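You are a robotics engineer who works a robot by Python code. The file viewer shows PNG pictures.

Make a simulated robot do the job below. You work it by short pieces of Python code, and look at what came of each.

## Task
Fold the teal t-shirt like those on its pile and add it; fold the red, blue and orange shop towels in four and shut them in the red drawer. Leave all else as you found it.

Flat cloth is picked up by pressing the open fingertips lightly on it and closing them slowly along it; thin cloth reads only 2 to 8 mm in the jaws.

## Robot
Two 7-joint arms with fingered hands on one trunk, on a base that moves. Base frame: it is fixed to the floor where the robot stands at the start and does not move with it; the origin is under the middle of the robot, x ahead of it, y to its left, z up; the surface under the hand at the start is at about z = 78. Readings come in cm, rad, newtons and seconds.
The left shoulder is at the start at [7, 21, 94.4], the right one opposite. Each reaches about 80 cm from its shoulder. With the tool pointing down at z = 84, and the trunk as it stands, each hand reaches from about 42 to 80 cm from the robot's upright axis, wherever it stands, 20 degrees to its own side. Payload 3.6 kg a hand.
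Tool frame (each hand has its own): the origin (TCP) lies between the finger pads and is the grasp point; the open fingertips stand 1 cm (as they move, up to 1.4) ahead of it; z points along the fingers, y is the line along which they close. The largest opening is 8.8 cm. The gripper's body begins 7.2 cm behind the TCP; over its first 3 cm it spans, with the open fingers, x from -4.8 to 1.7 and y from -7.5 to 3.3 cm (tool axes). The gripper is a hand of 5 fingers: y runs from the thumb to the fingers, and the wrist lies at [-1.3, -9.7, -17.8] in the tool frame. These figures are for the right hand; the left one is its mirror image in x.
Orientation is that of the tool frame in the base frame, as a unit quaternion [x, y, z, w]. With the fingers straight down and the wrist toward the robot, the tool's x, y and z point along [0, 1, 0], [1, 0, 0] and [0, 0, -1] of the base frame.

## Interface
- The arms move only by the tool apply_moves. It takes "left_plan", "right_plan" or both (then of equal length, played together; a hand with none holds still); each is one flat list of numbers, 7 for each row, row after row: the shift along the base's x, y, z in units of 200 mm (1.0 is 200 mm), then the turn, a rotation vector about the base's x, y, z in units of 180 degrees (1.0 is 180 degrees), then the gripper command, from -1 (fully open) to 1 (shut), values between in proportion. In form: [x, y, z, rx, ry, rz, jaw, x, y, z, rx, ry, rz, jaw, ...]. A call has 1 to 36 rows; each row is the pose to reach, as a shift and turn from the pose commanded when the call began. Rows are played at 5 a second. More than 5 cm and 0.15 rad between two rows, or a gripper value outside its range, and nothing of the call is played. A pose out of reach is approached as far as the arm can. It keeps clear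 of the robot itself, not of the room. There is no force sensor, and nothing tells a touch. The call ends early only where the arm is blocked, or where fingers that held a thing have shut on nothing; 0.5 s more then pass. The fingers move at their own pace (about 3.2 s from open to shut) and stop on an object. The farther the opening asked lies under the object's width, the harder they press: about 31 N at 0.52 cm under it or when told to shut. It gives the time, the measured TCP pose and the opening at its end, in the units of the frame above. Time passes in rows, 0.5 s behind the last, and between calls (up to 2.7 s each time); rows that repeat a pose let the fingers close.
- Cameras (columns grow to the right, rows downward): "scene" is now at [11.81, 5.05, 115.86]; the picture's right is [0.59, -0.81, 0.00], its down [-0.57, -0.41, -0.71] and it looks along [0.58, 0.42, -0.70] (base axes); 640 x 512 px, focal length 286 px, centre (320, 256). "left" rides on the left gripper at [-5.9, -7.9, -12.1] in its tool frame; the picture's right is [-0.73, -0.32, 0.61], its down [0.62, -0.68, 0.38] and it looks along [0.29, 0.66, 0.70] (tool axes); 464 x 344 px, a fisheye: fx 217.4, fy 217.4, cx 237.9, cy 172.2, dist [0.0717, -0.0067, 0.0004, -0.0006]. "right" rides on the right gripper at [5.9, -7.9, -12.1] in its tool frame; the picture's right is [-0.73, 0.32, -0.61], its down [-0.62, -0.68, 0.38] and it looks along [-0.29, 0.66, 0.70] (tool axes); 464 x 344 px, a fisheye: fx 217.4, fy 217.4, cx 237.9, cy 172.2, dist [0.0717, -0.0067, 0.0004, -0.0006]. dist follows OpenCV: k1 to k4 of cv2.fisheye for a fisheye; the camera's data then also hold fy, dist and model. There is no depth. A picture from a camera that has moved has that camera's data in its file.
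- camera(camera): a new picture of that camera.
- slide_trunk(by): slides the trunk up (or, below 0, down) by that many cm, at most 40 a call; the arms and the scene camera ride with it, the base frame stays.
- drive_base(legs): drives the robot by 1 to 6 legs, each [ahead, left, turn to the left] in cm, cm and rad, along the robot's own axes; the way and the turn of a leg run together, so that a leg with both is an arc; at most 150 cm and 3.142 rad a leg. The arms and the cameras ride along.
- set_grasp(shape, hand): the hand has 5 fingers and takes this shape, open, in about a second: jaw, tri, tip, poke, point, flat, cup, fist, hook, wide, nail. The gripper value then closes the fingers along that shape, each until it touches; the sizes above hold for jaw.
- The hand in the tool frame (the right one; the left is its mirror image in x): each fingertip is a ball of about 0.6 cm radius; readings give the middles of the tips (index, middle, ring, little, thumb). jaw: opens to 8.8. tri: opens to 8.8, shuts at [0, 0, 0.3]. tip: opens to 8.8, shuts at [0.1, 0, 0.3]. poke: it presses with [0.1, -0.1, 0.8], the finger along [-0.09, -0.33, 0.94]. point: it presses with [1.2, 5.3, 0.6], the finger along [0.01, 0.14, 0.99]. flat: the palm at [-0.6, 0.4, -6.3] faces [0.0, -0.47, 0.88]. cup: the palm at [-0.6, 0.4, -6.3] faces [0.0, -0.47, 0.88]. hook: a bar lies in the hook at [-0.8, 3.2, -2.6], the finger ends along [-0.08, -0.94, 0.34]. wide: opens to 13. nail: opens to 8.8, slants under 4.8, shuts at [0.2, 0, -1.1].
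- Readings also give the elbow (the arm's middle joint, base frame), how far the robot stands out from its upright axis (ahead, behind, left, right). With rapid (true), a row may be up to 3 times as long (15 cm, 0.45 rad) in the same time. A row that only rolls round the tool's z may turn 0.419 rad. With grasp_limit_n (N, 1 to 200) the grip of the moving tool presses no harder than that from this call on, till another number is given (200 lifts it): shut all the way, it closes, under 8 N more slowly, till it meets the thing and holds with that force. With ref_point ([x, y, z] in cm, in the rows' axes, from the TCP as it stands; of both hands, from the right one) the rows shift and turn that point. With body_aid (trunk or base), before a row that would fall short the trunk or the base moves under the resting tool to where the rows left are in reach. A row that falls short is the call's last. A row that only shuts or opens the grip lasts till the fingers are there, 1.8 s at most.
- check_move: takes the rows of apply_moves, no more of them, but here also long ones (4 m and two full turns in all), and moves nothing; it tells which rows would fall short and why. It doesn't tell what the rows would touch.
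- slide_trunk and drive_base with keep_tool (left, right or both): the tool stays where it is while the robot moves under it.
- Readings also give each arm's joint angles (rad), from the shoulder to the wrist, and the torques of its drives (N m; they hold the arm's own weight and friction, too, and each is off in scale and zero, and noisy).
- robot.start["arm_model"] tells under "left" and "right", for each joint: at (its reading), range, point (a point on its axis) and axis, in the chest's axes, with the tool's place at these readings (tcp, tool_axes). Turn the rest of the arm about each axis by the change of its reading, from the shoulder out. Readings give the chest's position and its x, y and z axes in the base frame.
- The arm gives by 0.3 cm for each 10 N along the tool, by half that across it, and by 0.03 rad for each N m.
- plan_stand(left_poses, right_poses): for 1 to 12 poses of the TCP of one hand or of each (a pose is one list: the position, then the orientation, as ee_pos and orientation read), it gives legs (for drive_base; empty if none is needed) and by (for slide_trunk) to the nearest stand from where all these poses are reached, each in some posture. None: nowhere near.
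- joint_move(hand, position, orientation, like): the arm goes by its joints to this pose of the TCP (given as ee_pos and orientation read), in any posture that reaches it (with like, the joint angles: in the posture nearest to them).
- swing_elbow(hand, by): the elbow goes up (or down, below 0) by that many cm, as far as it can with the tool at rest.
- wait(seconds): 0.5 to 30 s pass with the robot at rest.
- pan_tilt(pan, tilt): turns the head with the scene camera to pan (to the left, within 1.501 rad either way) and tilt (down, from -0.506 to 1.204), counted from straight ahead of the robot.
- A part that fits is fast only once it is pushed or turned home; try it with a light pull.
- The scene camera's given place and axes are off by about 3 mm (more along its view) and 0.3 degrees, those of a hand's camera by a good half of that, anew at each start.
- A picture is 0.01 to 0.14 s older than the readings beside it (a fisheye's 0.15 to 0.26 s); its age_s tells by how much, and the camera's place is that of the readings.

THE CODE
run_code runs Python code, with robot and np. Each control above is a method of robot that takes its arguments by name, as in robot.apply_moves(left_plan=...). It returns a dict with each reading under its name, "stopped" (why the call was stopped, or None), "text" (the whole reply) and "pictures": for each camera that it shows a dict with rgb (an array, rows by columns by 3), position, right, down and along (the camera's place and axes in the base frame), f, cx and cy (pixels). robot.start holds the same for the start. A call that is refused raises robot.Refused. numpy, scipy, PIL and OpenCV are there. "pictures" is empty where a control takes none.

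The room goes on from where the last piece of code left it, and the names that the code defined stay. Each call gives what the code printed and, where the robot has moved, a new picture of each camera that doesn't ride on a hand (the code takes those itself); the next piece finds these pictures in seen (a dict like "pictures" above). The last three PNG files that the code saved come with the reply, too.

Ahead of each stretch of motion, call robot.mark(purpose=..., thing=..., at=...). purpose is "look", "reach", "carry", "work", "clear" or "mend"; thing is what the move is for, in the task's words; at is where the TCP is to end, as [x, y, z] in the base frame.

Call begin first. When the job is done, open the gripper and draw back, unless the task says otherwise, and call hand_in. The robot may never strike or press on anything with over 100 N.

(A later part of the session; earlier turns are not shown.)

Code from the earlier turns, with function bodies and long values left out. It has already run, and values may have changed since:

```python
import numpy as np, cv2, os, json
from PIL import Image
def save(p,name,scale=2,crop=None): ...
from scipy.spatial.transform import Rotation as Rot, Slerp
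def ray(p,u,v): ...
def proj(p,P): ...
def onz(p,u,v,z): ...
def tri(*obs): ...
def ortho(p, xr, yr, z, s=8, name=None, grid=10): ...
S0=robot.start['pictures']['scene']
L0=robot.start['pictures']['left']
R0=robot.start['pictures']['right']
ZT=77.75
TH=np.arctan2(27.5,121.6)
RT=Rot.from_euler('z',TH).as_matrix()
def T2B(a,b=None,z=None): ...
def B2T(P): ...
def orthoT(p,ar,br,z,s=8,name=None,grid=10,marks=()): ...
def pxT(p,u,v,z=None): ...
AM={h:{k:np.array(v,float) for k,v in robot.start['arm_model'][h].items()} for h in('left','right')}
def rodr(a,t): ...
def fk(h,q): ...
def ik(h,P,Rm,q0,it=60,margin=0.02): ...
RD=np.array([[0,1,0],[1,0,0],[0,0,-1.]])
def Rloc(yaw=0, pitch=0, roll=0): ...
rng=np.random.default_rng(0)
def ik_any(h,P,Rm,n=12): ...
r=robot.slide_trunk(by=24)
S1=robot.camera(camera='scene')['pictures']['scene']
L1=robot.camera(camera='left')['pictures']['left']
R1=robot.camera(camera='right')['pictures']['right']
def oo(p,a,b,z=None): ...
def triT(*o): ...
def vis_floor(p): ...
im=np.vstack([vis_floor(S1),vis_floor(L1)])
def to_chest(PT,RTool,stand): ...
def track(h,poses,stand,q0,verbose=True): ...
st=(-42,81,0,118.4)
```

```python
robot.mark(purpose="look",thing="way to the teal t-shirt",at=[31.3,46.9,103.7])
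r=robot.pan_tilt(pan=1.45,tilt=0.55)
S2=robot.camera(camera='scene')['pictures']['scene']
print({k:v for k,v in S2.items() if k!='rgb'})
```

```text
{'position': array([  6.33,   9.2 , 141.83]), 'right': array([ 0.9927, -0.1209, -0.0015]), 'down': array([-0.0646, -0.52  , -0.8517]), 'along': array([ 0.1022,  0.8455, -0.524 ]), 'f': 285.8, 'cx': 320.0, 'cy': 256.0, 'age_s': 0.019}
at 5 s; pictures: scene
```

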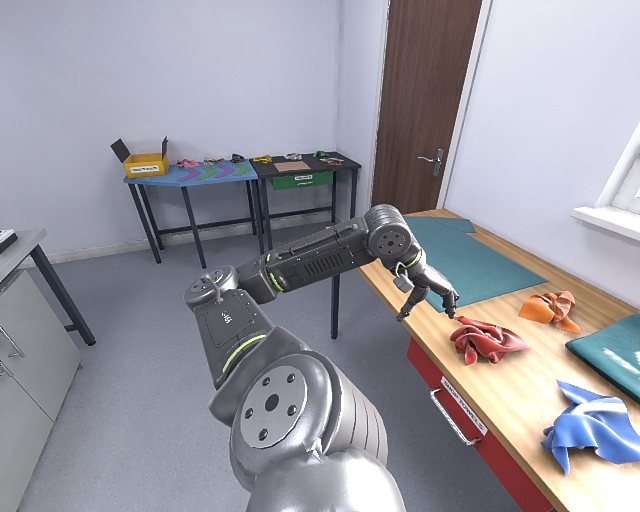

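```python
ST={'r':r}
CMD={}
def meas(h,r=None):
    r=r or ST['r']
    return B2T(r[h+'_ee_pos']), RT.T@Rot.from_quat(r[h+'_orientation']).as_matrix()
def sync(hs=('left','right')):
    for h in hs:
        P,R=meas(h); j=CMD[h][2] if h in CMD else -1.0
        CMD[h]=(P,R,j)
def stand():
    r=ST['r']; x,y,hd=r['robot x, y, heading']; p=B2T([x,y,0])
    return (round(p[0],2),round(p[1],2),round(np.degrees(hd-TH),2),r['chest position'][2])
def ypr(R):
    y,p,ro=Rot.from_matrix(R@RD.T).as_euler('ZYX',degrees=True); return np.round([y,-p,ro],1)
def show(r=None):
    if r is not None: ST['r']=r
    r=ST['r']
    print('t',r['clock'],'stopped',r['stopped'],'stand',np.round(stand(),1))
    for h in('left','right'):
        P,R=meas(h); print(' ',h,P.round(2),ypr(R),'w',r[h+'_grip_width'],'q',np.round(r[h+'_joint angles'],2),'elb',B2T(r[h+'_elbow']).round(0))
def leg_to(a,b,hd,st=None):
    a0,b0,h0,_=st or stand(); th=np.radians(hd-h0)
    d=Rot.from_euler('z',-h0,degrees=True).as_matrix()[:2,:2]@np.array([a-a0,b-b0])
    if abs(th)>1e-4:
        V=np.array([[np.sin(th),-(1-np.cos(th))],[1-np.cos(th),np.sin(th)]])/th; d=np.linalg.solve(V,d)
    return [float(d[0]),float(d[1]),float(th)]
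def drive(*stands,**kw):
    legs=[]; st=stand()
    for s in stands: legs.append(leg_to(*s,st=st)); st=(*s,0)
    r=robot.drive_base(legs=legs,**kw); ST['r']=r; sync(); show(); return r
def cam(c='scene'): return robot.camera(camera=c)['pictures'][c]
def mark(purpose,thing,PT): robot.mark(purpose=purpose,thing=thing,at=[float(x) for x in T2B(PT).round(1)])
sync(); show()
print(pxT(S2,92,345,0),pxT(S2,82,367,0))
mark('reach','teal t-shirt',(-10,128,103.6))
ST['r']=robot.pan_tilt(pan=0.0,tilt=0.85)
r=drive((-42,82,0))
S3=cam(); orthoT(S3,(-10,85),(25,135),78.2,10,'o.png')
```

```text
t 5.0 stopped None stand [-55.5  -5.8 -12.7 118.4]
  left [-14.56  33.11 103.65] [-12.7  -0.1  -0.1] w 8.77 q [-1.03  0.97  1.4   2.26  1.45 -1.33  0.1 ] elb [-50.  42. 110.]
  right [  1.46  -7.54 113.11] [-12.8  -0.1  -0.1] w 8.77 q [ 2.17 -0.06 -1.96  1.31 -1.51  1.18 -1.77] elb [-27. -29. 135.]
[-140.8  166.9    0. ] [-141.4  149.9    0. ]
t 12.5 stopped None stand [-41.4  82.3  -0.  118.4]
  left [-10.25 128.96 103.7 ] [-0.2 -0.1 -0.1] w 8.77 q [-1.03  0.97  1.4   2.26  1.45 -1.33  0.1 ] elb [-47. 130. 110.]
  right [ 14.23  92.76 113.14] [-0.2 -0.1 -0.1] w 8.77 q [ 2.17 -0.06 -1.96  1.31 -1.51  1.18 -1.77] elb [ -9.  66. 135.]
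at 13 s; pictures: scene, o.png
```

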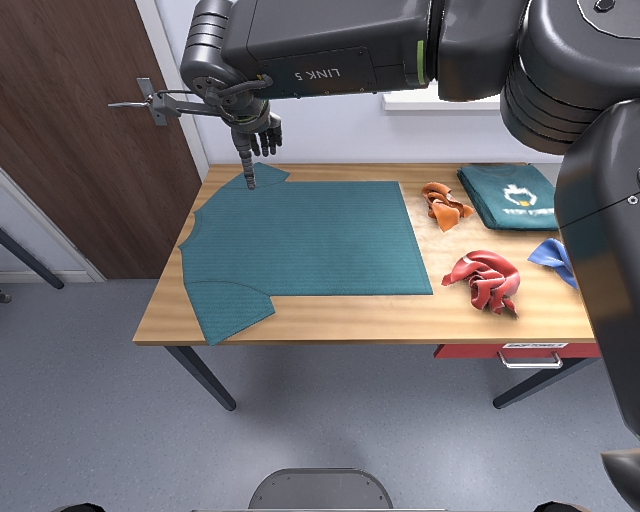

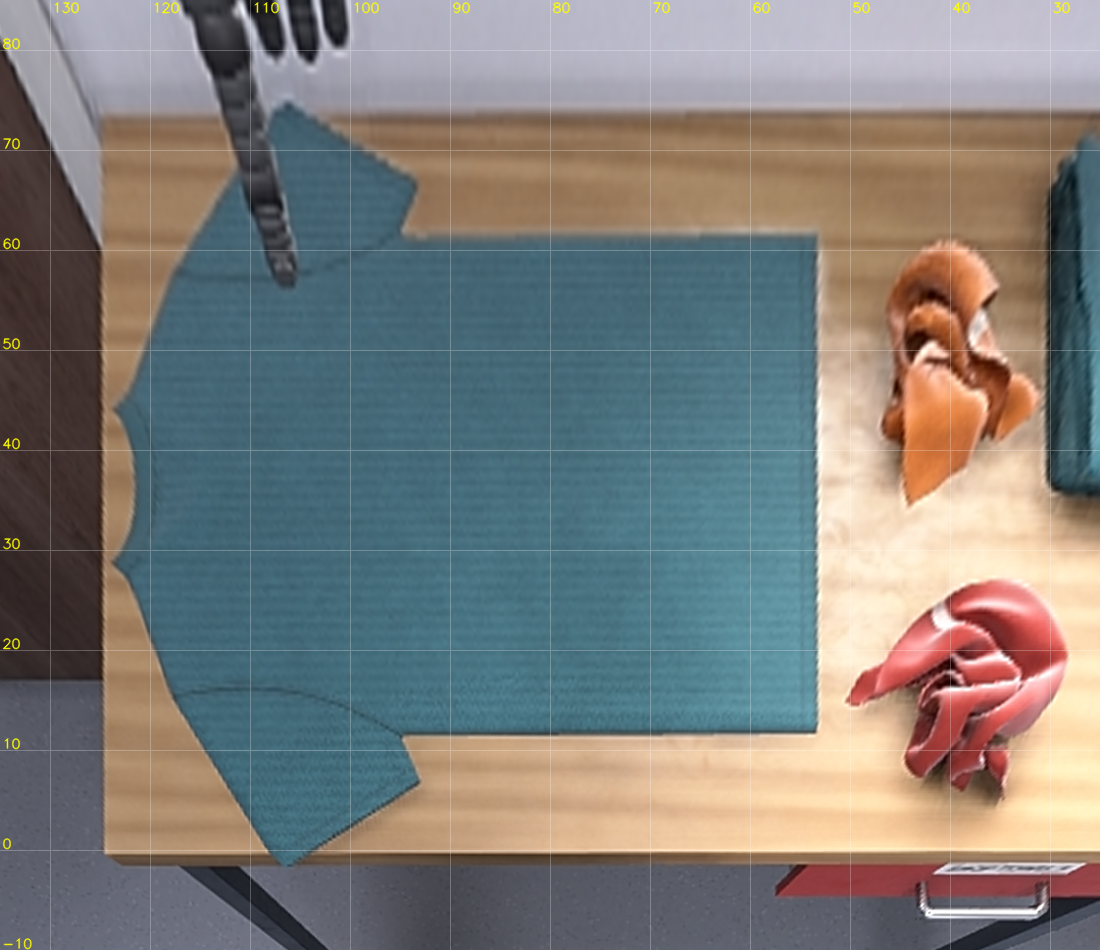

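```python
print('hemN',triT(oo(S0,12.3,54.4),oo(S1,12,54.1),oo(S3,11.7,53.4,78.2)))
print('hemF',triT(oo(S0,62.6,54.8),oo(S1,62,54.3),oo(S3,61.5,53.3,78.2)))
print('FL',triT((S0,3.5,142.5),oo(S3,-0.2,124.5,78.2)))
print('neck',triT(oo(S1,44,123.9),oo(S3,44,123.7,78.2)))
L3=cam('left'); R3=cam('right'); save(L3,'left.png'); save(R3,'right.png')
print('base front',onz(S3,320,468,30).round(1), B2T(onz(S3,320,468,30)).round(1), B2T(onz(S3,320,468,20)).round(1))
print('chest front',B2T(onz(S3,320,509,125)).round(1),B2T(S3['position']).round(1))
orthoT(L3,(-10,30),(80,130),78.2,20,'o.png',grid=5)
```

```text
hemN (array([11.5, 53.5, 78.4]), [0.2, 0.1, 0.3])
hemF (array([60.7, 53.6, 78.6]), [0.4, 0.1, 0.5])
FL (array([  0. , 124.9,  77.7]), [0.1, 0.2])
neck (array([ 44.1, 123.9,  77.9]), [0.4, 0.5])
base front [15.2 93.6 30. ] [-19.9  82.2  30. ] [-19.1  82.2  20. ]
chest front [-28.7  82.3 125. ] [-28.6  82.4 139.3]
at 13 s; pictures: left.png, right.png, o.png
```

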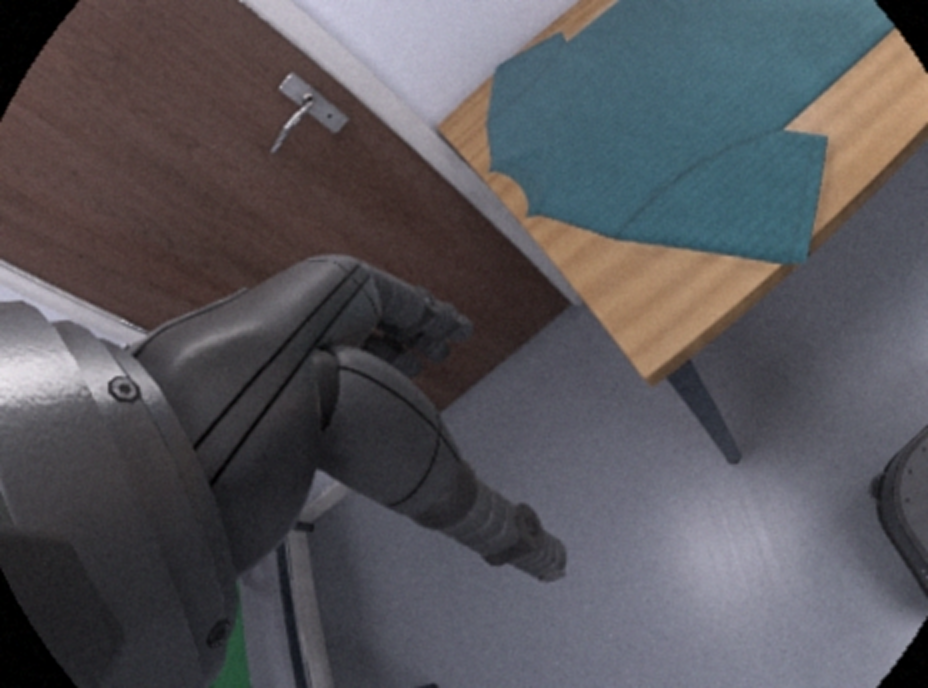

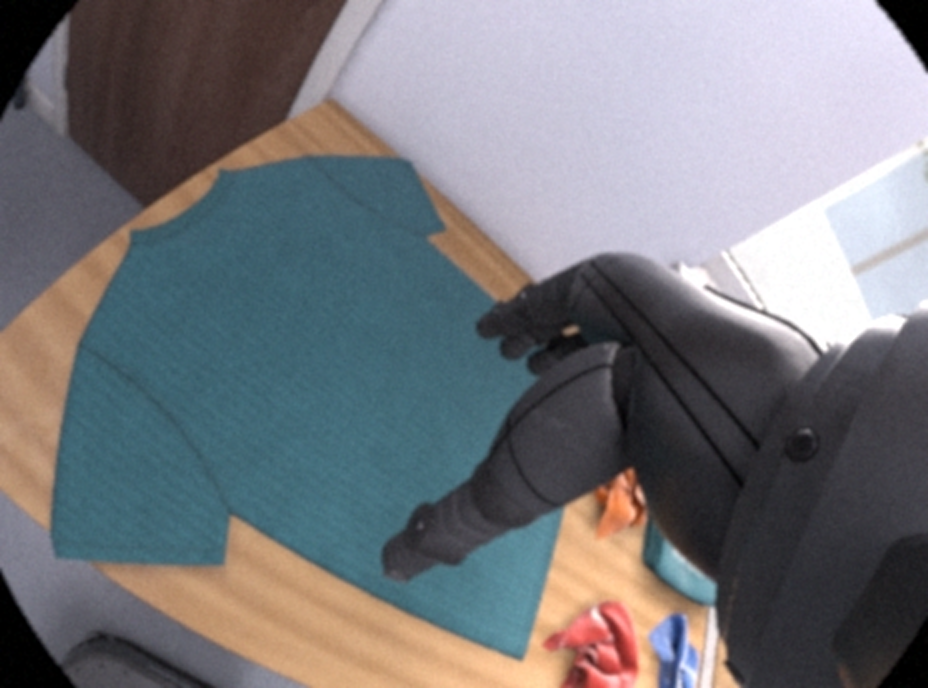

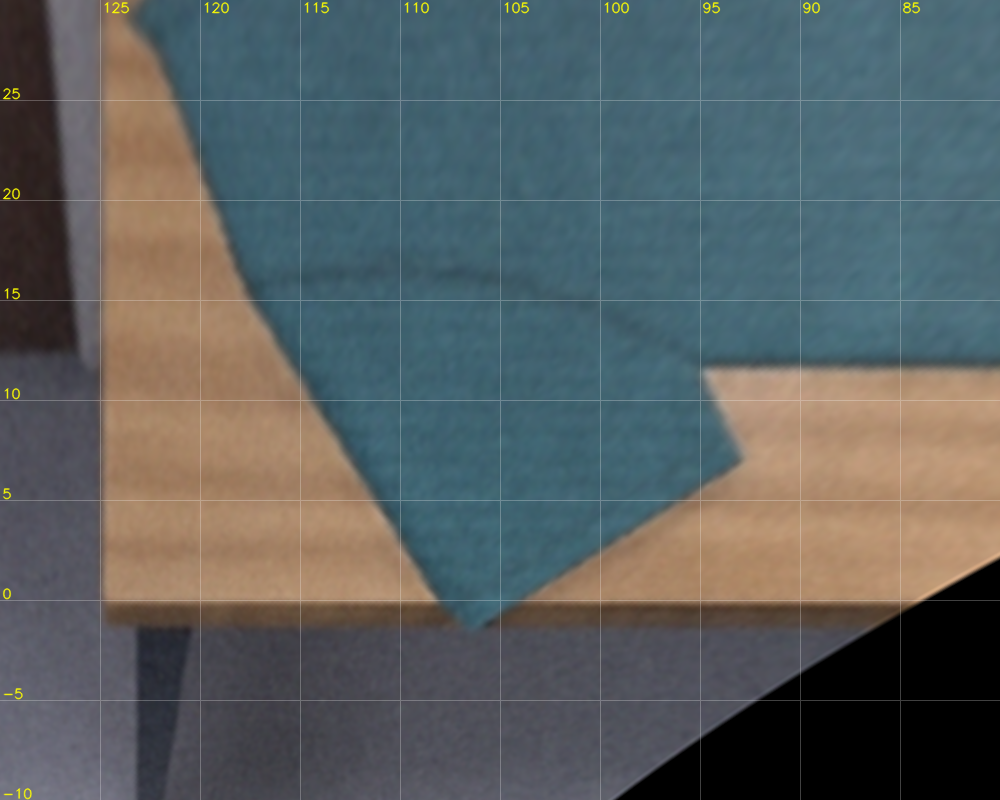

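```python
ZT=77.95
def ik_pref(h,PT,Rm,st=None,qs=None,n=14,sw=None):
    st=st or stand(); P,Rc=to_chest(PT,Rm,st); best=[]
    lo,hi=AM[h]['range'].T
    for k in range(n):
        q0=np.array([0.5,0.8,-0.8,1.8,0.4,-1.0,0.8])+(rng.normal(size=7)*[0.6,0.4,0.6,0.2,0.4,0.1,0.4] if k else 0)
        q,ep,er,pts=ik(h,P,Rc,np.clip(q0,lo+0.05,hi-0.05))
        if ep<0.1 and er<0.01:
            mg=np.minimum(q-lo,hi-q); cost=np.sum(1/(mg+0.15)**2)*0.1+max(0,pts[3][2]+12)*0.03
            best.append((cost,q,pts))
    best.sort(key=lambda x:x[0])
    return best
def quatB(Rm): return [float(x) for x in Rot.from_matrix(RT@Rm).as_quat()]
st=stand()
pl=[((3.8,105.8,86),Rloc(0,0)),((3.8,105.8,79),Rloc(0,0)),((-10,105.8,82),Rloc(0,0)),((0,105.8,92),Rloc(0,0)),((12,105.8,91),Rloc(0,-10)),((22,105.8,82),Rloc(0,-15))]
pr=[((14.4,56.1,86),Rloc(45,0)),((14.4,56.1,79),Rloc(45,0)),((-0.5,58,82),Rloc(45,0)),((4,58,86),Rloc(45,0)),((8,58,85),Rloc(45,-10)),((12,58,81),Rloc(45,-15))]
for h,pp in(('left',pl),('right',pr)):
    for P,Rm in pp:
        b=ik_pref(h,P,Rm)
        print(h,P,[(round(c,1),q.round(2).tolist(),pts[3].round(0).tolist()) for c,q,pts in b[:1]])
```

```text
left (3.8, 105.8, 86) [(np.float64(1.2), [0.91, 1.17, -1.36, 2.19, 0.52, -1.12, 1.24], [19.0, 48.0, -8.0])]
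left (3.8, 105.8, 79) [(np.float64(0.7), [0.69, 1.08, -1.3, 2.04, 0.34, -1.01, 1.25], [18.0, 47.0, -12.0])]
left (-10, 105.8, 82) []
left (0, 105.8, 92) [(np.float64(3.5), [0.63, 1.24, -0.91, 2.42, 0.63, -1.31, 1.14], [15.0, 49.0, -9.0])]
left (12, 105.8, 91) [(np.float64(1.1), [1.45, 0.98, -1.68, 1.83, 1.06, -1.1, 1.0], [26.0, 45.0, -3.0])]
left (22, 105.8, 82) [(np.float64(0.7), [1.17, 0.58, -1.4, 1.05, 1.11, -1.02, 0.55], [32.0, 35.0, -10.0])]
right (14.4, 56.1, 86) [(np.float64(0.5), [0.89, 0.96, -1.06, 1.53, 1.44, -0.88, -0.4], [23.0, -45.0, -11.0])]
right (14.4, 56.1, 79) [(np.float64(0.4), [0.91, 0.91, -1.27, 1.38, 1.53, -0.68, -0.51], [24.0, -44.0, -12.0])]
right (-0.5, 58, 82) [(np.float64(0.6), [0.26, 1.2, -0.72, 2.07, 1.09, -0.74, -0.08], [12.0, -49.0, -12.0])]
right (4, 58, 86) [(np.float64(0.6), [0.52, 1.16, -0.81, 1.99, 1.22, -0.85, -0.12], [16.0, -49.0, -11.0])]
right (8, 58, 85) [(np.float64(0.6), [0.96, 1.04, -1.23, 1.77, 1.28, -0.97, -0.1], [22.0, -46.0, -10.0])]
right (12, 58, 81) [(np.float64(0.6), [1.03, 0.86, -1.34, 1.48, 1.32, -0.98, -0.2], [26.0, -43.0, -11.0])]
at 13 s; pictures: none, as the robot has not moved
```

```python
def jmove(h,PT,Rm,like=None):
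    if like is None: like=ik_pref(h,PT,Rm)[0][1]
    r=robot.joint_move(hand=h,position=[float(x) for x in T2B(PT)],orientation=quatB(Rm),like=[float(x) for x in like])
    ST['r']=r; sync((h,)); show(); return r
def W(w): return float(np.clip(1-2*w/8.8,-1,1))
from scipy.interpolate import PchipInterpolator
def rows_from(h,poses):
    P0,R0,_=CMD[h]; out=[]
    for P,R,j in poses:
        out+=list(RT@(np.array(P,float)-P0)/20)+list(RT@Rot.from_matrix(R@R0.T).as_rotvec()/np.pi)+[j]
    return [float(x) for x in out]
def spline(h,wps,ns,start=None):
    # wps: (P,R,jaw); ns: rows for each stretch
    s=start or CMD[h]; pts=[s]; 
    for w in wps: pts.append((np.array(w[0],float) if w[0] is not None else pts[-1][0], w[1] if w[1] is not None else pts[-1][1], w[2] if len(w)>2 and w[2] is not None else pts[-1][2]))
    t=np.r_[0,np.cumsum(ns)]; tt=np.arange(1,t[-1]+1)
    Pp=PchipInterpolator(t,np.array([p[0] for p in pts]))(tt)
    Rs=Slerp(t,Rot.from_matrix(np.array([p[1] for p in pts])))(tt).as_matrix()
    J=np.interp(tt,t,[p[2] for p in pts])
    return list(zip(Pp,Rs,J))
def steps(h,poses):
    pp=[CMD[h]]+list(poses)
    return max(np.linalg.norm(b[0]-a[0]) for a,b in zip(pp,pp[1:])), max(Rot.from_matrix(b[1]@a[1].T).magnitude() for a,b in zip(pp,pp[1:]))
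def check(left=None,right=None):
    kw={}
    if left: kw['left_plan']=rows_from('left',left[:36])
    if right: kw['right_plan']=rows_from('right',right[:36])
    r=robot.check_move(**kw); print(r['text'][:900]); return r
def play(left=None,right=None,quiet=False,**kw):
    n=len(left or right)
    for h,pl in(('left',left),('right',right)):
        if pl:
            d,a=steps(h,pl); assert len(pl)==n
            if not kw.get('rapid'): assert d<=4.99 and a<=0.1495,(h,d,a)
    for i in range(0,n,36):
        k=dict(kw)
        if left: k['left_plan']=rows_from('left',left[i:i+36])
        if right: k['right_plan']=rows_from('right',right[i:i+36])
        r=robot.apply_moves(**k); ST['r']=r
        for h,pl in(('left',left),('right',right)):
            if pl: e=pl[i:i+36][-1]; CMD[h]=(np.array(e[0],float),e[1],float(e[2]))
        if r['stopped']:
            print('STOPPED',r['stopped']); print(r['text'][:700]); sync([h for h,pl in(('left',left),('right',right)) if pl]); break
    if not quiet: show()
    return r
mark('reach','teal t-shirt',(14.4,56.1,87))
jmove('right',(14.4,56.1,87),Rloc(45,0))
mark('reach','teal t-shirt',(3.8,105.8,87))
jmove('left',(3.8,105.8,87),Rloc(-10,0))
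L4=cam('left');R4=cam('right');save(L4,'left.png');save(R4,'right.png')
```

```text
t 16.5 stopped None stand [-41.5  82.3  -0.  118.4]
  left [-10.26 128.98 103.69] [-0.2 -0.1 -0.1] w 8.77 q [-1.03  0.97  1.4   2.26  1.45 -1.33  0.1 ] elb [-47. 130. 110.]
  right [14.47 56.13 86.9 ] [45.  -0.   0.1] w 8.8 q [ 0.83  0.94 -0.93  1.54  1.4  -0.95 -0.4 ] elb [-19.  38. 106.]
t 20.5 stopped None stand [-41.5  82.3  -0.  118.4]
  left [  3.82 105.79  86.96] [-10.2  -0.   -0.2] w 8.78 q [ 0.61  1.18 -0.97  2.2   0.63 -1.06  0.9 ] elb [-25. 131. 108.]
  right [14.45 56.1  86.98] [45.  -0.   0.1] w 8.8 q [ 0.83  0.94 -0.93  1.55  1.4  -0.95 -0.39] elb [-19.  38. 106.]
at 21 s; pictures: scene, left.png, right.png
```

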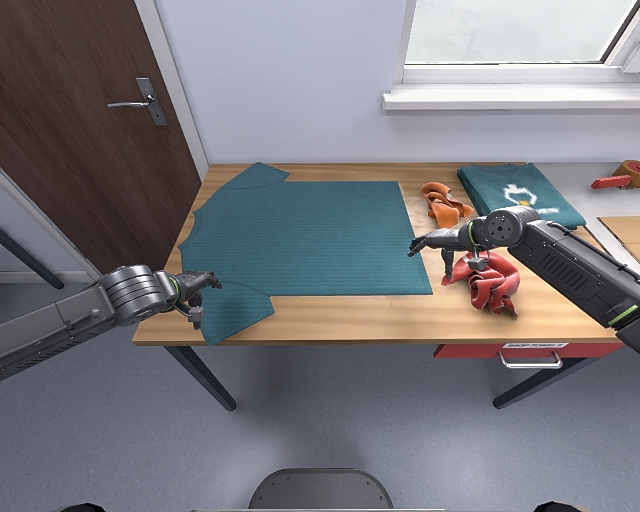

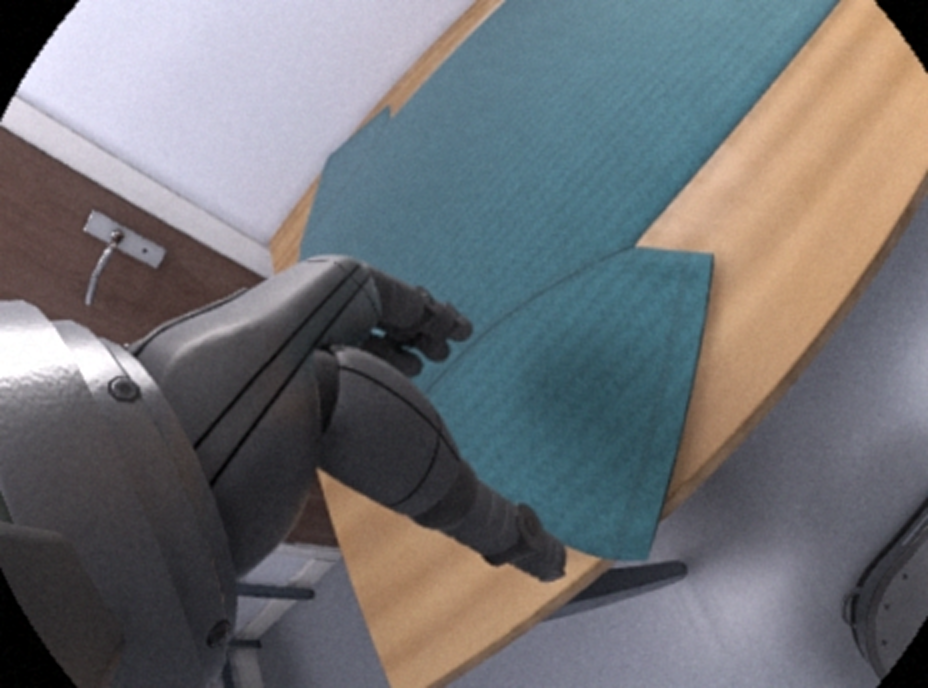

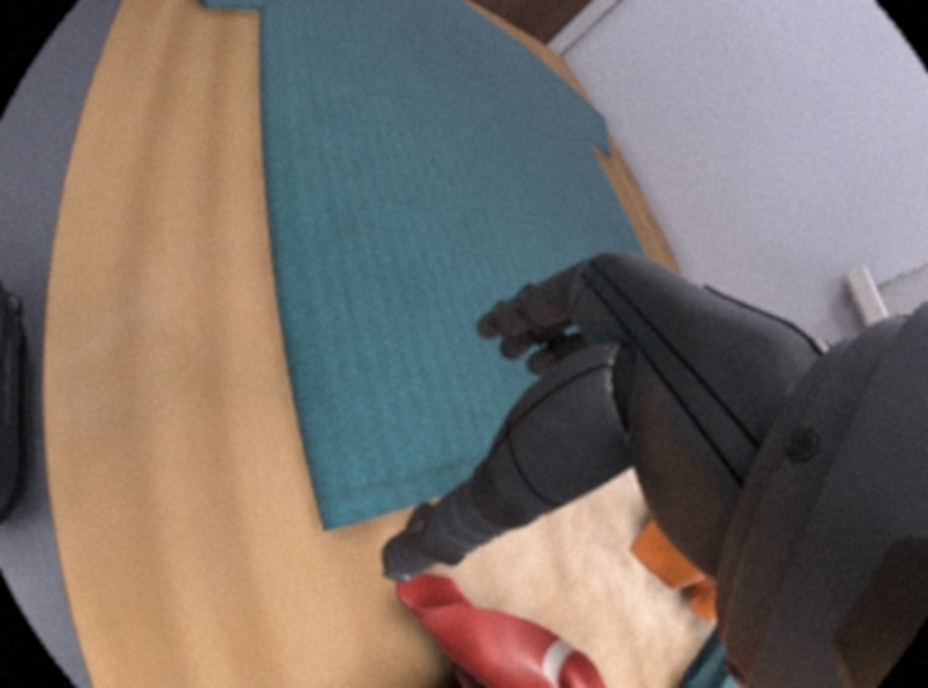

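```python
print('hemN',triT((R4,161.5,264.5),oo(S3,11.7,53.4,78.2)))
print('cuff',triT((L4,356.5,127),oo(S3,6.7,93.2,78.2),(L3,413,68.5)))
print('pit',triT((L4,318,123),oo(S3,11.4,94.8,78.2),(R4,130,5)))
print('tip',triT((L4,324,280),oo(S3,-1.6,106.4,78.2),(L3,403,131)))
play(spline('left',[((3.9,105.5,80.6),None,W(5.4))],[5]),spline('right',[((14.5,56.3,80.6),None,W(5.4))],[5]))
print(ST['r']['left_fingertips'],ST['r']['right_fingertips'])
print(ST['r']['left_joint torques'],ST['r']['right_joint torques'])
def hands(scale=1.5,name='hands.png'):
    L=cam('left');R=cam('right'); save(np.hstack([L['rgb'],R['rgb']]),name,scale); return L,R
L5,R5=hands()
```

```text
hemN (array([11.4, 53.6, 78.6]), [0.0, 0.0])
cuff (array([ 6.7, 93.1, 78.4]), [1.3, 0.5, 0.5])
pit (array([11.4, 94.9, 78.2]), [1.1, 0.2, 0.9])
tip (array([ -1.7, 106.4,  78.3]), [0.6, 0.4, 0.1])
t 22.1 stopped None stand [-41.5  82.3  -0.  118.4]
  left [  3.84 105.53  80.59] [-10.2  -0.   -0.2] w 5.4 q [ 0.5   1.09 -1.02  2.07  0.47 -0.95  0.92] elb [-25. 129. 105.]
  right [14.42 56.22 80.64] [45.  -0.   0.1] w 5.32 q [ 0.74  0.87 -0.95  1.43  1.38 -0.84 -0.49] elb [-19.  39. 104.]
[[-0.47, 3.33, 0.42], [0.89, 3.35, 0.25], [2.28, 3.44, 0.07], [3.62, 3.45, -1.04], [-0.03, -3.1, 0.29]] [[0.51, 3.21, 0.37], [-0.99, 3.31, 0.26], [-2.27, 3.3, -0.03], [-3.48, 3.5, -1.01], [0.01, -3.08, 0.3]]
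[7.41, 6.15, 4.69, 2.42, -0.24, 0.32, 0.1] [11.53, 4.7, 3.68, 2.16, 0.03, 0.2, -0.12]
at 22 s; pictures: scene, hands.png
```

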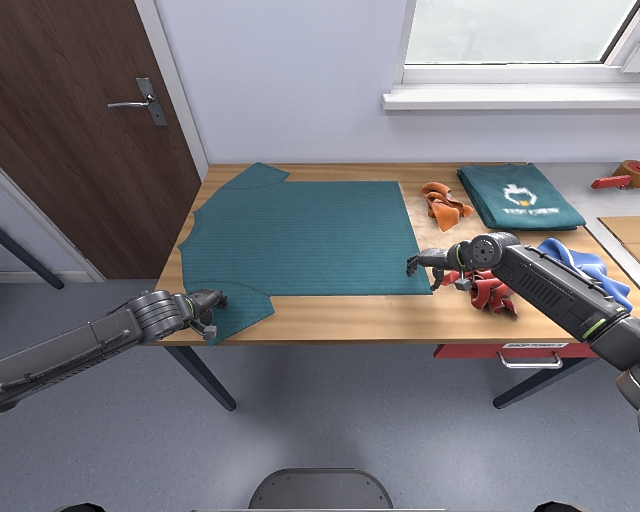

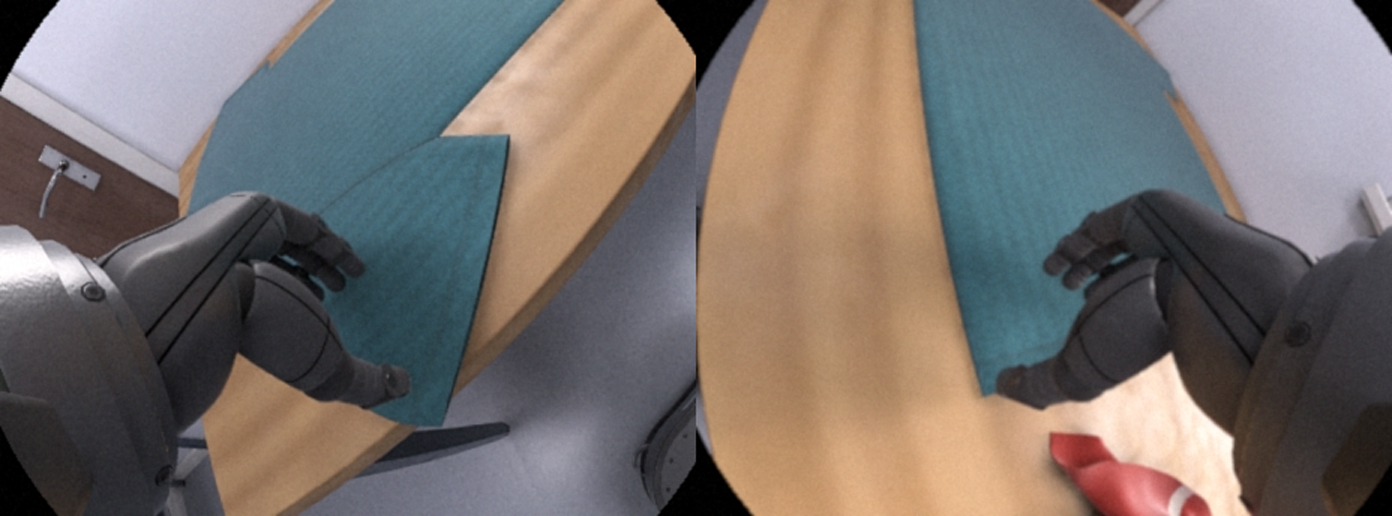

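```python
play(spline('left',[((3.9,105.5,79.0),None,None)],[3]),spline('right',[((14.4,56.4,79.0),None,None)],[3]))
def tips():
    r=ST['r']
    for h in('left','right'): print('  ',h,r[h+'_fingertips'],r[h+'_joint torques'])
tips()
L5,R5=hands()
```

```text
t 23.2 stopped None stand [-41.5  82.3  -0.  118.4]
  left [  3.84 105.54  79.12] [-10.3   0.1  -0.2] w 5.5 q [ 0.48  1.07 -1.03  2.04  0.44 -0.92  0.93] elb [-25. 129. 104.]
  right [14.35 56.33 79.14] [45.   0.1  0.1] w 5.46 q [ 0.72  0.85 -0.96  1.4   1.38 -0.82 -0.52] elb [-19.  40. 103.]
   left [[-0.47, 3.33, 0.42], [0.89, 3.35, 0.25], [2.28, 3.44, 0.07], [3.62, 3.45, -1.04], [0.03, -3.31, 0.39]] [6.38, 6.12, 3.78, 1.91, -0.14, 0.22, 0.09]
   right [[0.46, 3.27, 0.36], [-0.99, 3.31, 0.26], [-2.27, 3.3, -0.03], [-3.48, 3.5, -1.01], [-0.01, -3.32, 0.26]] [10.26, 4.85, 3.58, 1.9, 0.05, 0.23, -0.19]
at 23 s; pictures: scene, hands.png
```

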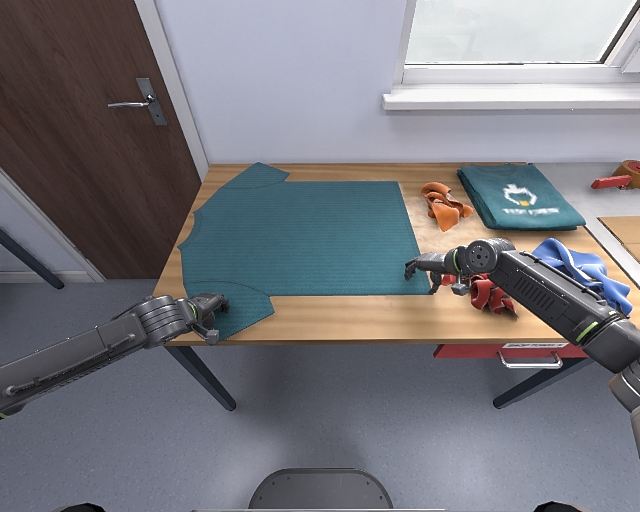

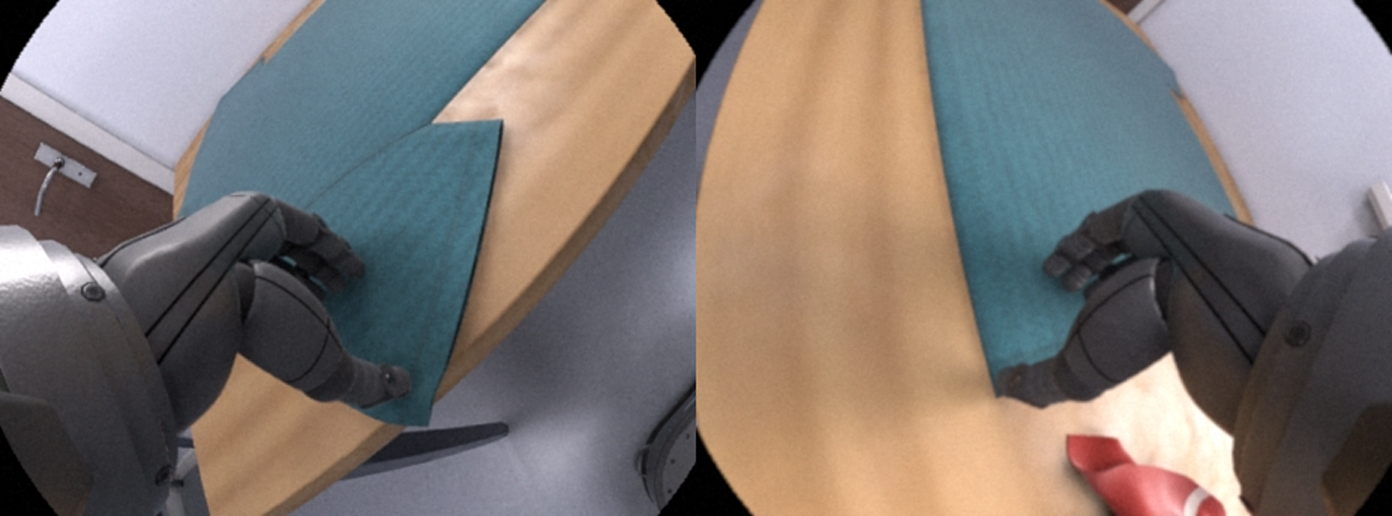

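```python
mark('work','teal t-shirt',(6.3,105.1,78.9))
def shiftY(h,d,z): 
    P,R,j=CMD[h]; Q=P+R[:,1]*d; Q[2]=z; return Q
play(spline('left',[(shiftY('left',1.4,78.85),None,W(2.6))],[7]),spline('right',[(shiftY('right',1.4,78.85),None,W(2.6))],[7]))
tips()
def hands2(name='hands.png',scale=3):
    L=cam('left');R=cam('right'); save(np.hstack([L['rgb'][110:330,140:370],R['rgb'][110:330,105:335]]),name,scale); return L,R
L5,R5=hands2()
```

```text
t 25.1 stopped None stand [-41.5  82.3  -0.  118.4]
  left [  5.17 105.24  79.12] [-10.2   0.1  -0.2] w 2.57 q [ 0.51  1.03 -1.03  1.99  0.46 -0.93  0.9 ] elb [-24. 128. 104.]
  right [15.28 57.29 79.09] [44.8  0.2  0.1] w 2.59 q [ 0.75  0.81 -0.96  1.35  1.37 -0.83 -0.52] elb [-18.  41. 103.]
   left [[-0.49, 1.86, 0.43], [0.9, 1.87, 0.27], [2.25, 1.97, 0.03], [3.66, 2.14, -0.94], [-0.07, -2.05, 0.28]] [6.59, 5.64, 2.93, 0.85, -0.02, 0.12, -0.04]
   right [[0.49, 1.91, 0.34], [-0.85, 1.82, 0.28], [-2.35, 1.94, 0.01], [-3.54, 2.07, -0.98], [-0.07, -2.04, 0.3]] [9.74, 3.67, 2.73, 2.14, -0.08, -0.02, -0.17]
at 25 s; pictures: scene, hands.png
```

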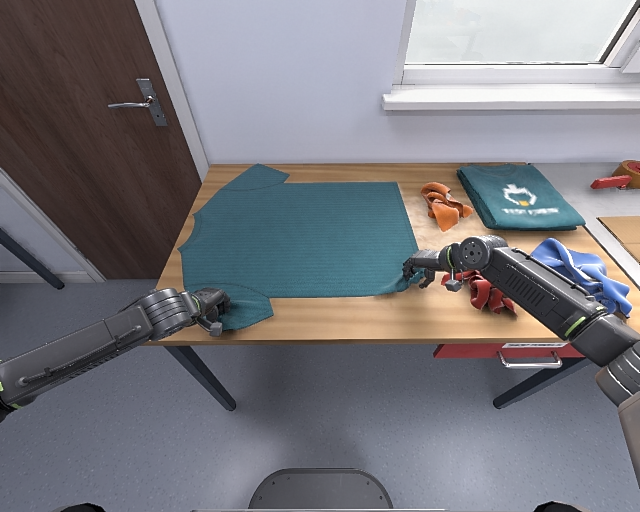

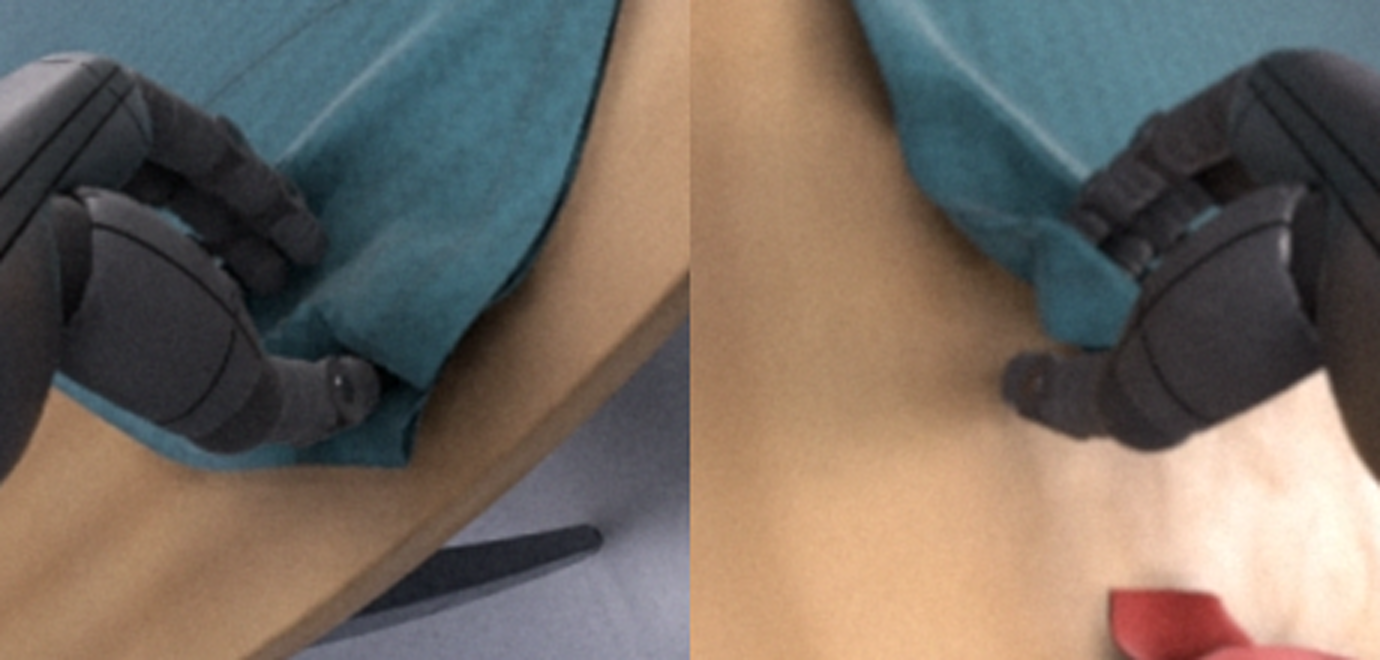

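```python
play(spline('left',[(shiftY('left',0.6,78.85),None,W(1.3)),(None,None,1),(None,None,1)],[3,3,2]),spline('right',[(shiftY('right',0.6,78.85),None,W(1.3)),(None,None,1),(None,None,1)],[3,3,2]))
tips()
L5,R5=hands2()
S4=cam(); orthoT(S4,(-10,85),(25,135),78.3,10,'o.png')
```

```text
t 27.9 stopped None stand [-41.5  82.3  -0.  118.4]
  left [  5.83 105.15  79.1 ] [-10.2   0.2  -0.2] w 0.35 q [ 0.52  1.02 -1.03  1.97  0.47 -0.92  0.88] elb [-24. 128. 103.]
  right [15.75 57.77 79.1 ] [45.   0.2  0.1] w 0.5 q [ 0.76  0.79 -0.96  1.34  1.36 -0.83 -0.52] elb [-18.  41. 103.]
   left [[-0.64, 0.98, 0.33], [1.01, 0.51, 0.16], [2.31, 0.26, -0.02], [3.58, 0.29, -0.98], [-0.2, -0.2, 0.05]] [5.95, 5.43, 2.58, 1.86, 0.19, 0.05, 0.04]
   right [[0.5, 1.11, 0.26], [-0.93, 0.99, 0.33], [-2.31, 0.47, 0.05], [-3.54, 0.58, -0.93], [0.19, -0.14, -0.13]] [9.93, 4.45, 3.0, 1.93, -0.19, 0.04, -0.18]
at 29 s; pictures: scene, hands.png, o.png
```

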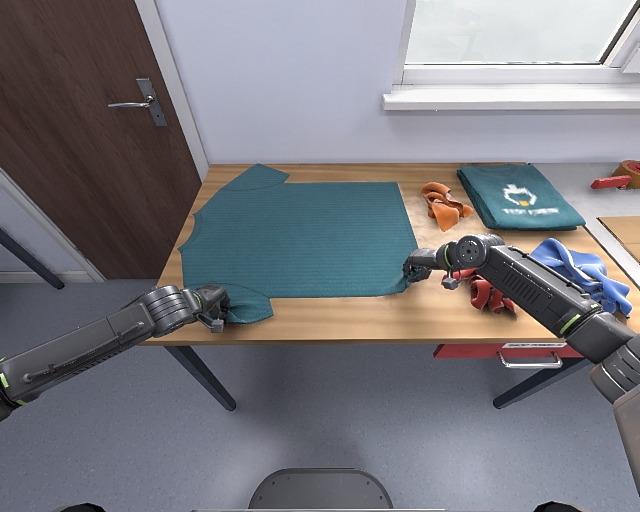

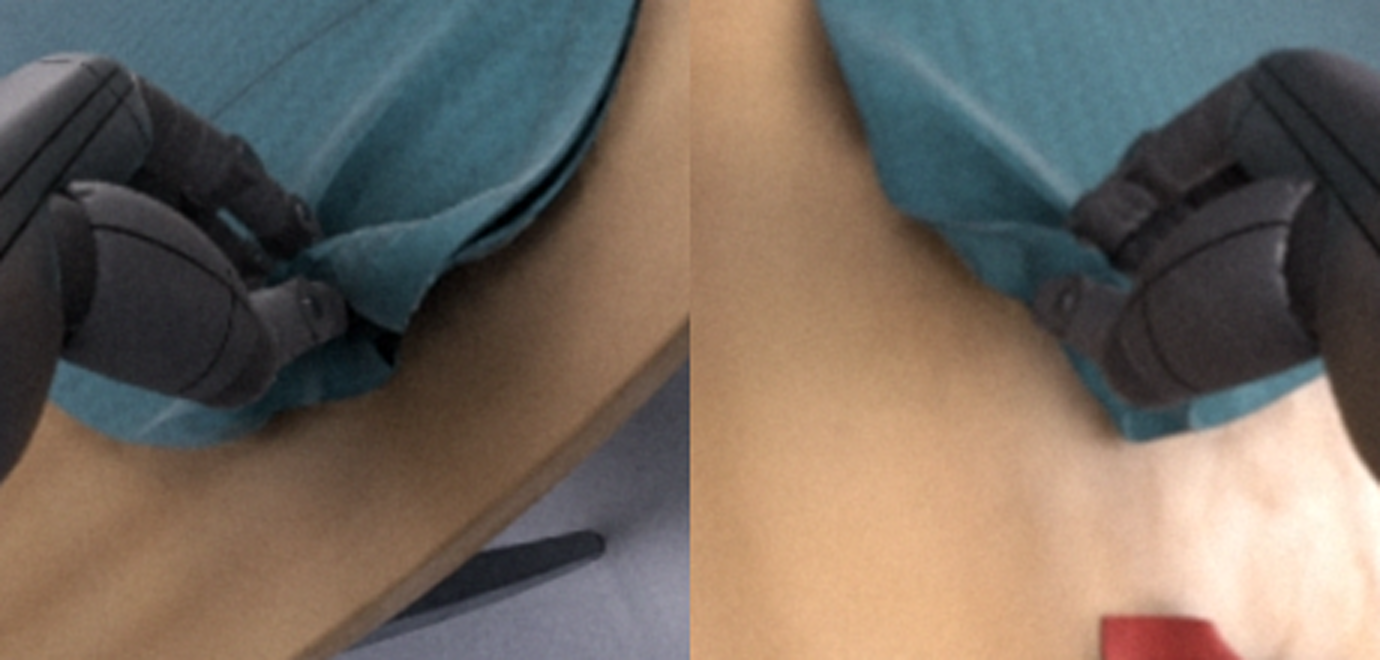

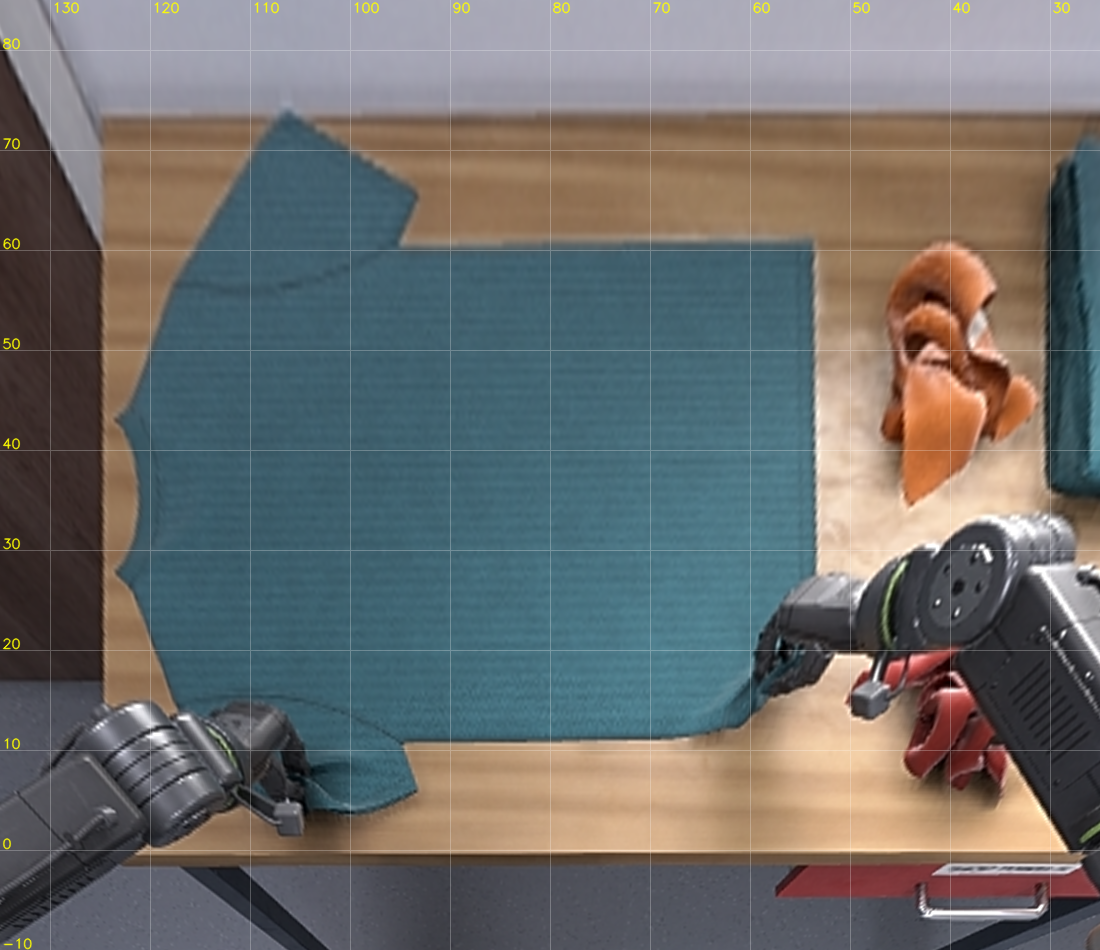

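```python
mark('work','teal t-shirt',(-6.8,105.1,81.5))
pl=spline('left',[((4.6,105.15,80.3),None,None),((-6.9,105.15,81.5),None,None)],[2,9])
pr=spline('right',[((14.6,57.8,80.3),None,None),((2.6,57.8,81.2),None,None)],[2,9])
check(pl,pr)
play(pl,pr); tips()
L5,R5=hands()
S4=cam(); orthoT(S4,(-20,75),(25,135),78.3,10,'o.png')
```

```text
every row is in reach
left fingertips at the last pose, as now bent (base frame): [[23.8, 118.3, 81.1], [23.4, 119.5, 81.3], [22.9, 121.2, 81.5], [22.9, 122.4, 82.5], [22.6, 118.6, 81.5]]
right fingertips at the last pose, as now bent (base frame): [[42.6, 76.0, 81.0], [43.7, 75.0, 81.0], [44.7, 74.0, 81.3], [45.8, 73.3, 82.3], [42.2, 74.8, 81.3]]
t 31.5 stopped None stand [-41.5  82.3  -0.  118.5]
  left [ -6.93 105.12  81.57] [-10.3   0.1  -0.2] w 0.13 q [ 0.28  1.31 -1.05  2.41  0.18 -0.99  1.22] elb [-30. 132. 109.]
  right [ 2.55 57.75 81.28] [45.   0.1  0.1] w 0.4 q [ 0.49  1.18 -0.94  1.95  1.16 -0.7  -0.12] elb [-27.  34. 107.]
   left [[-0.55, 1.17, 0.42], [0.62, 0.63, 0.32], [2.29, 0.19, -0.09], [3.53, 0.28, -0.96], [-0.31, -0.11, 0.0]] [4.18, 8.49, 3.08, 2.95, -0.25, 0.23, 0.09]
   right [[0.51, 1.1, 0.33], [-0.93, 0.79, 0.22], [-2.45, 0.42, 0.08], [-3.55, 0.57, -1.02], [0.27, -0.07, -0.03]] [7.08, 7.42, 3.67, 2.69, 0.01, 0.33, -0.18]
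at 34 s; pictures: scene, hands.png, o.png
```

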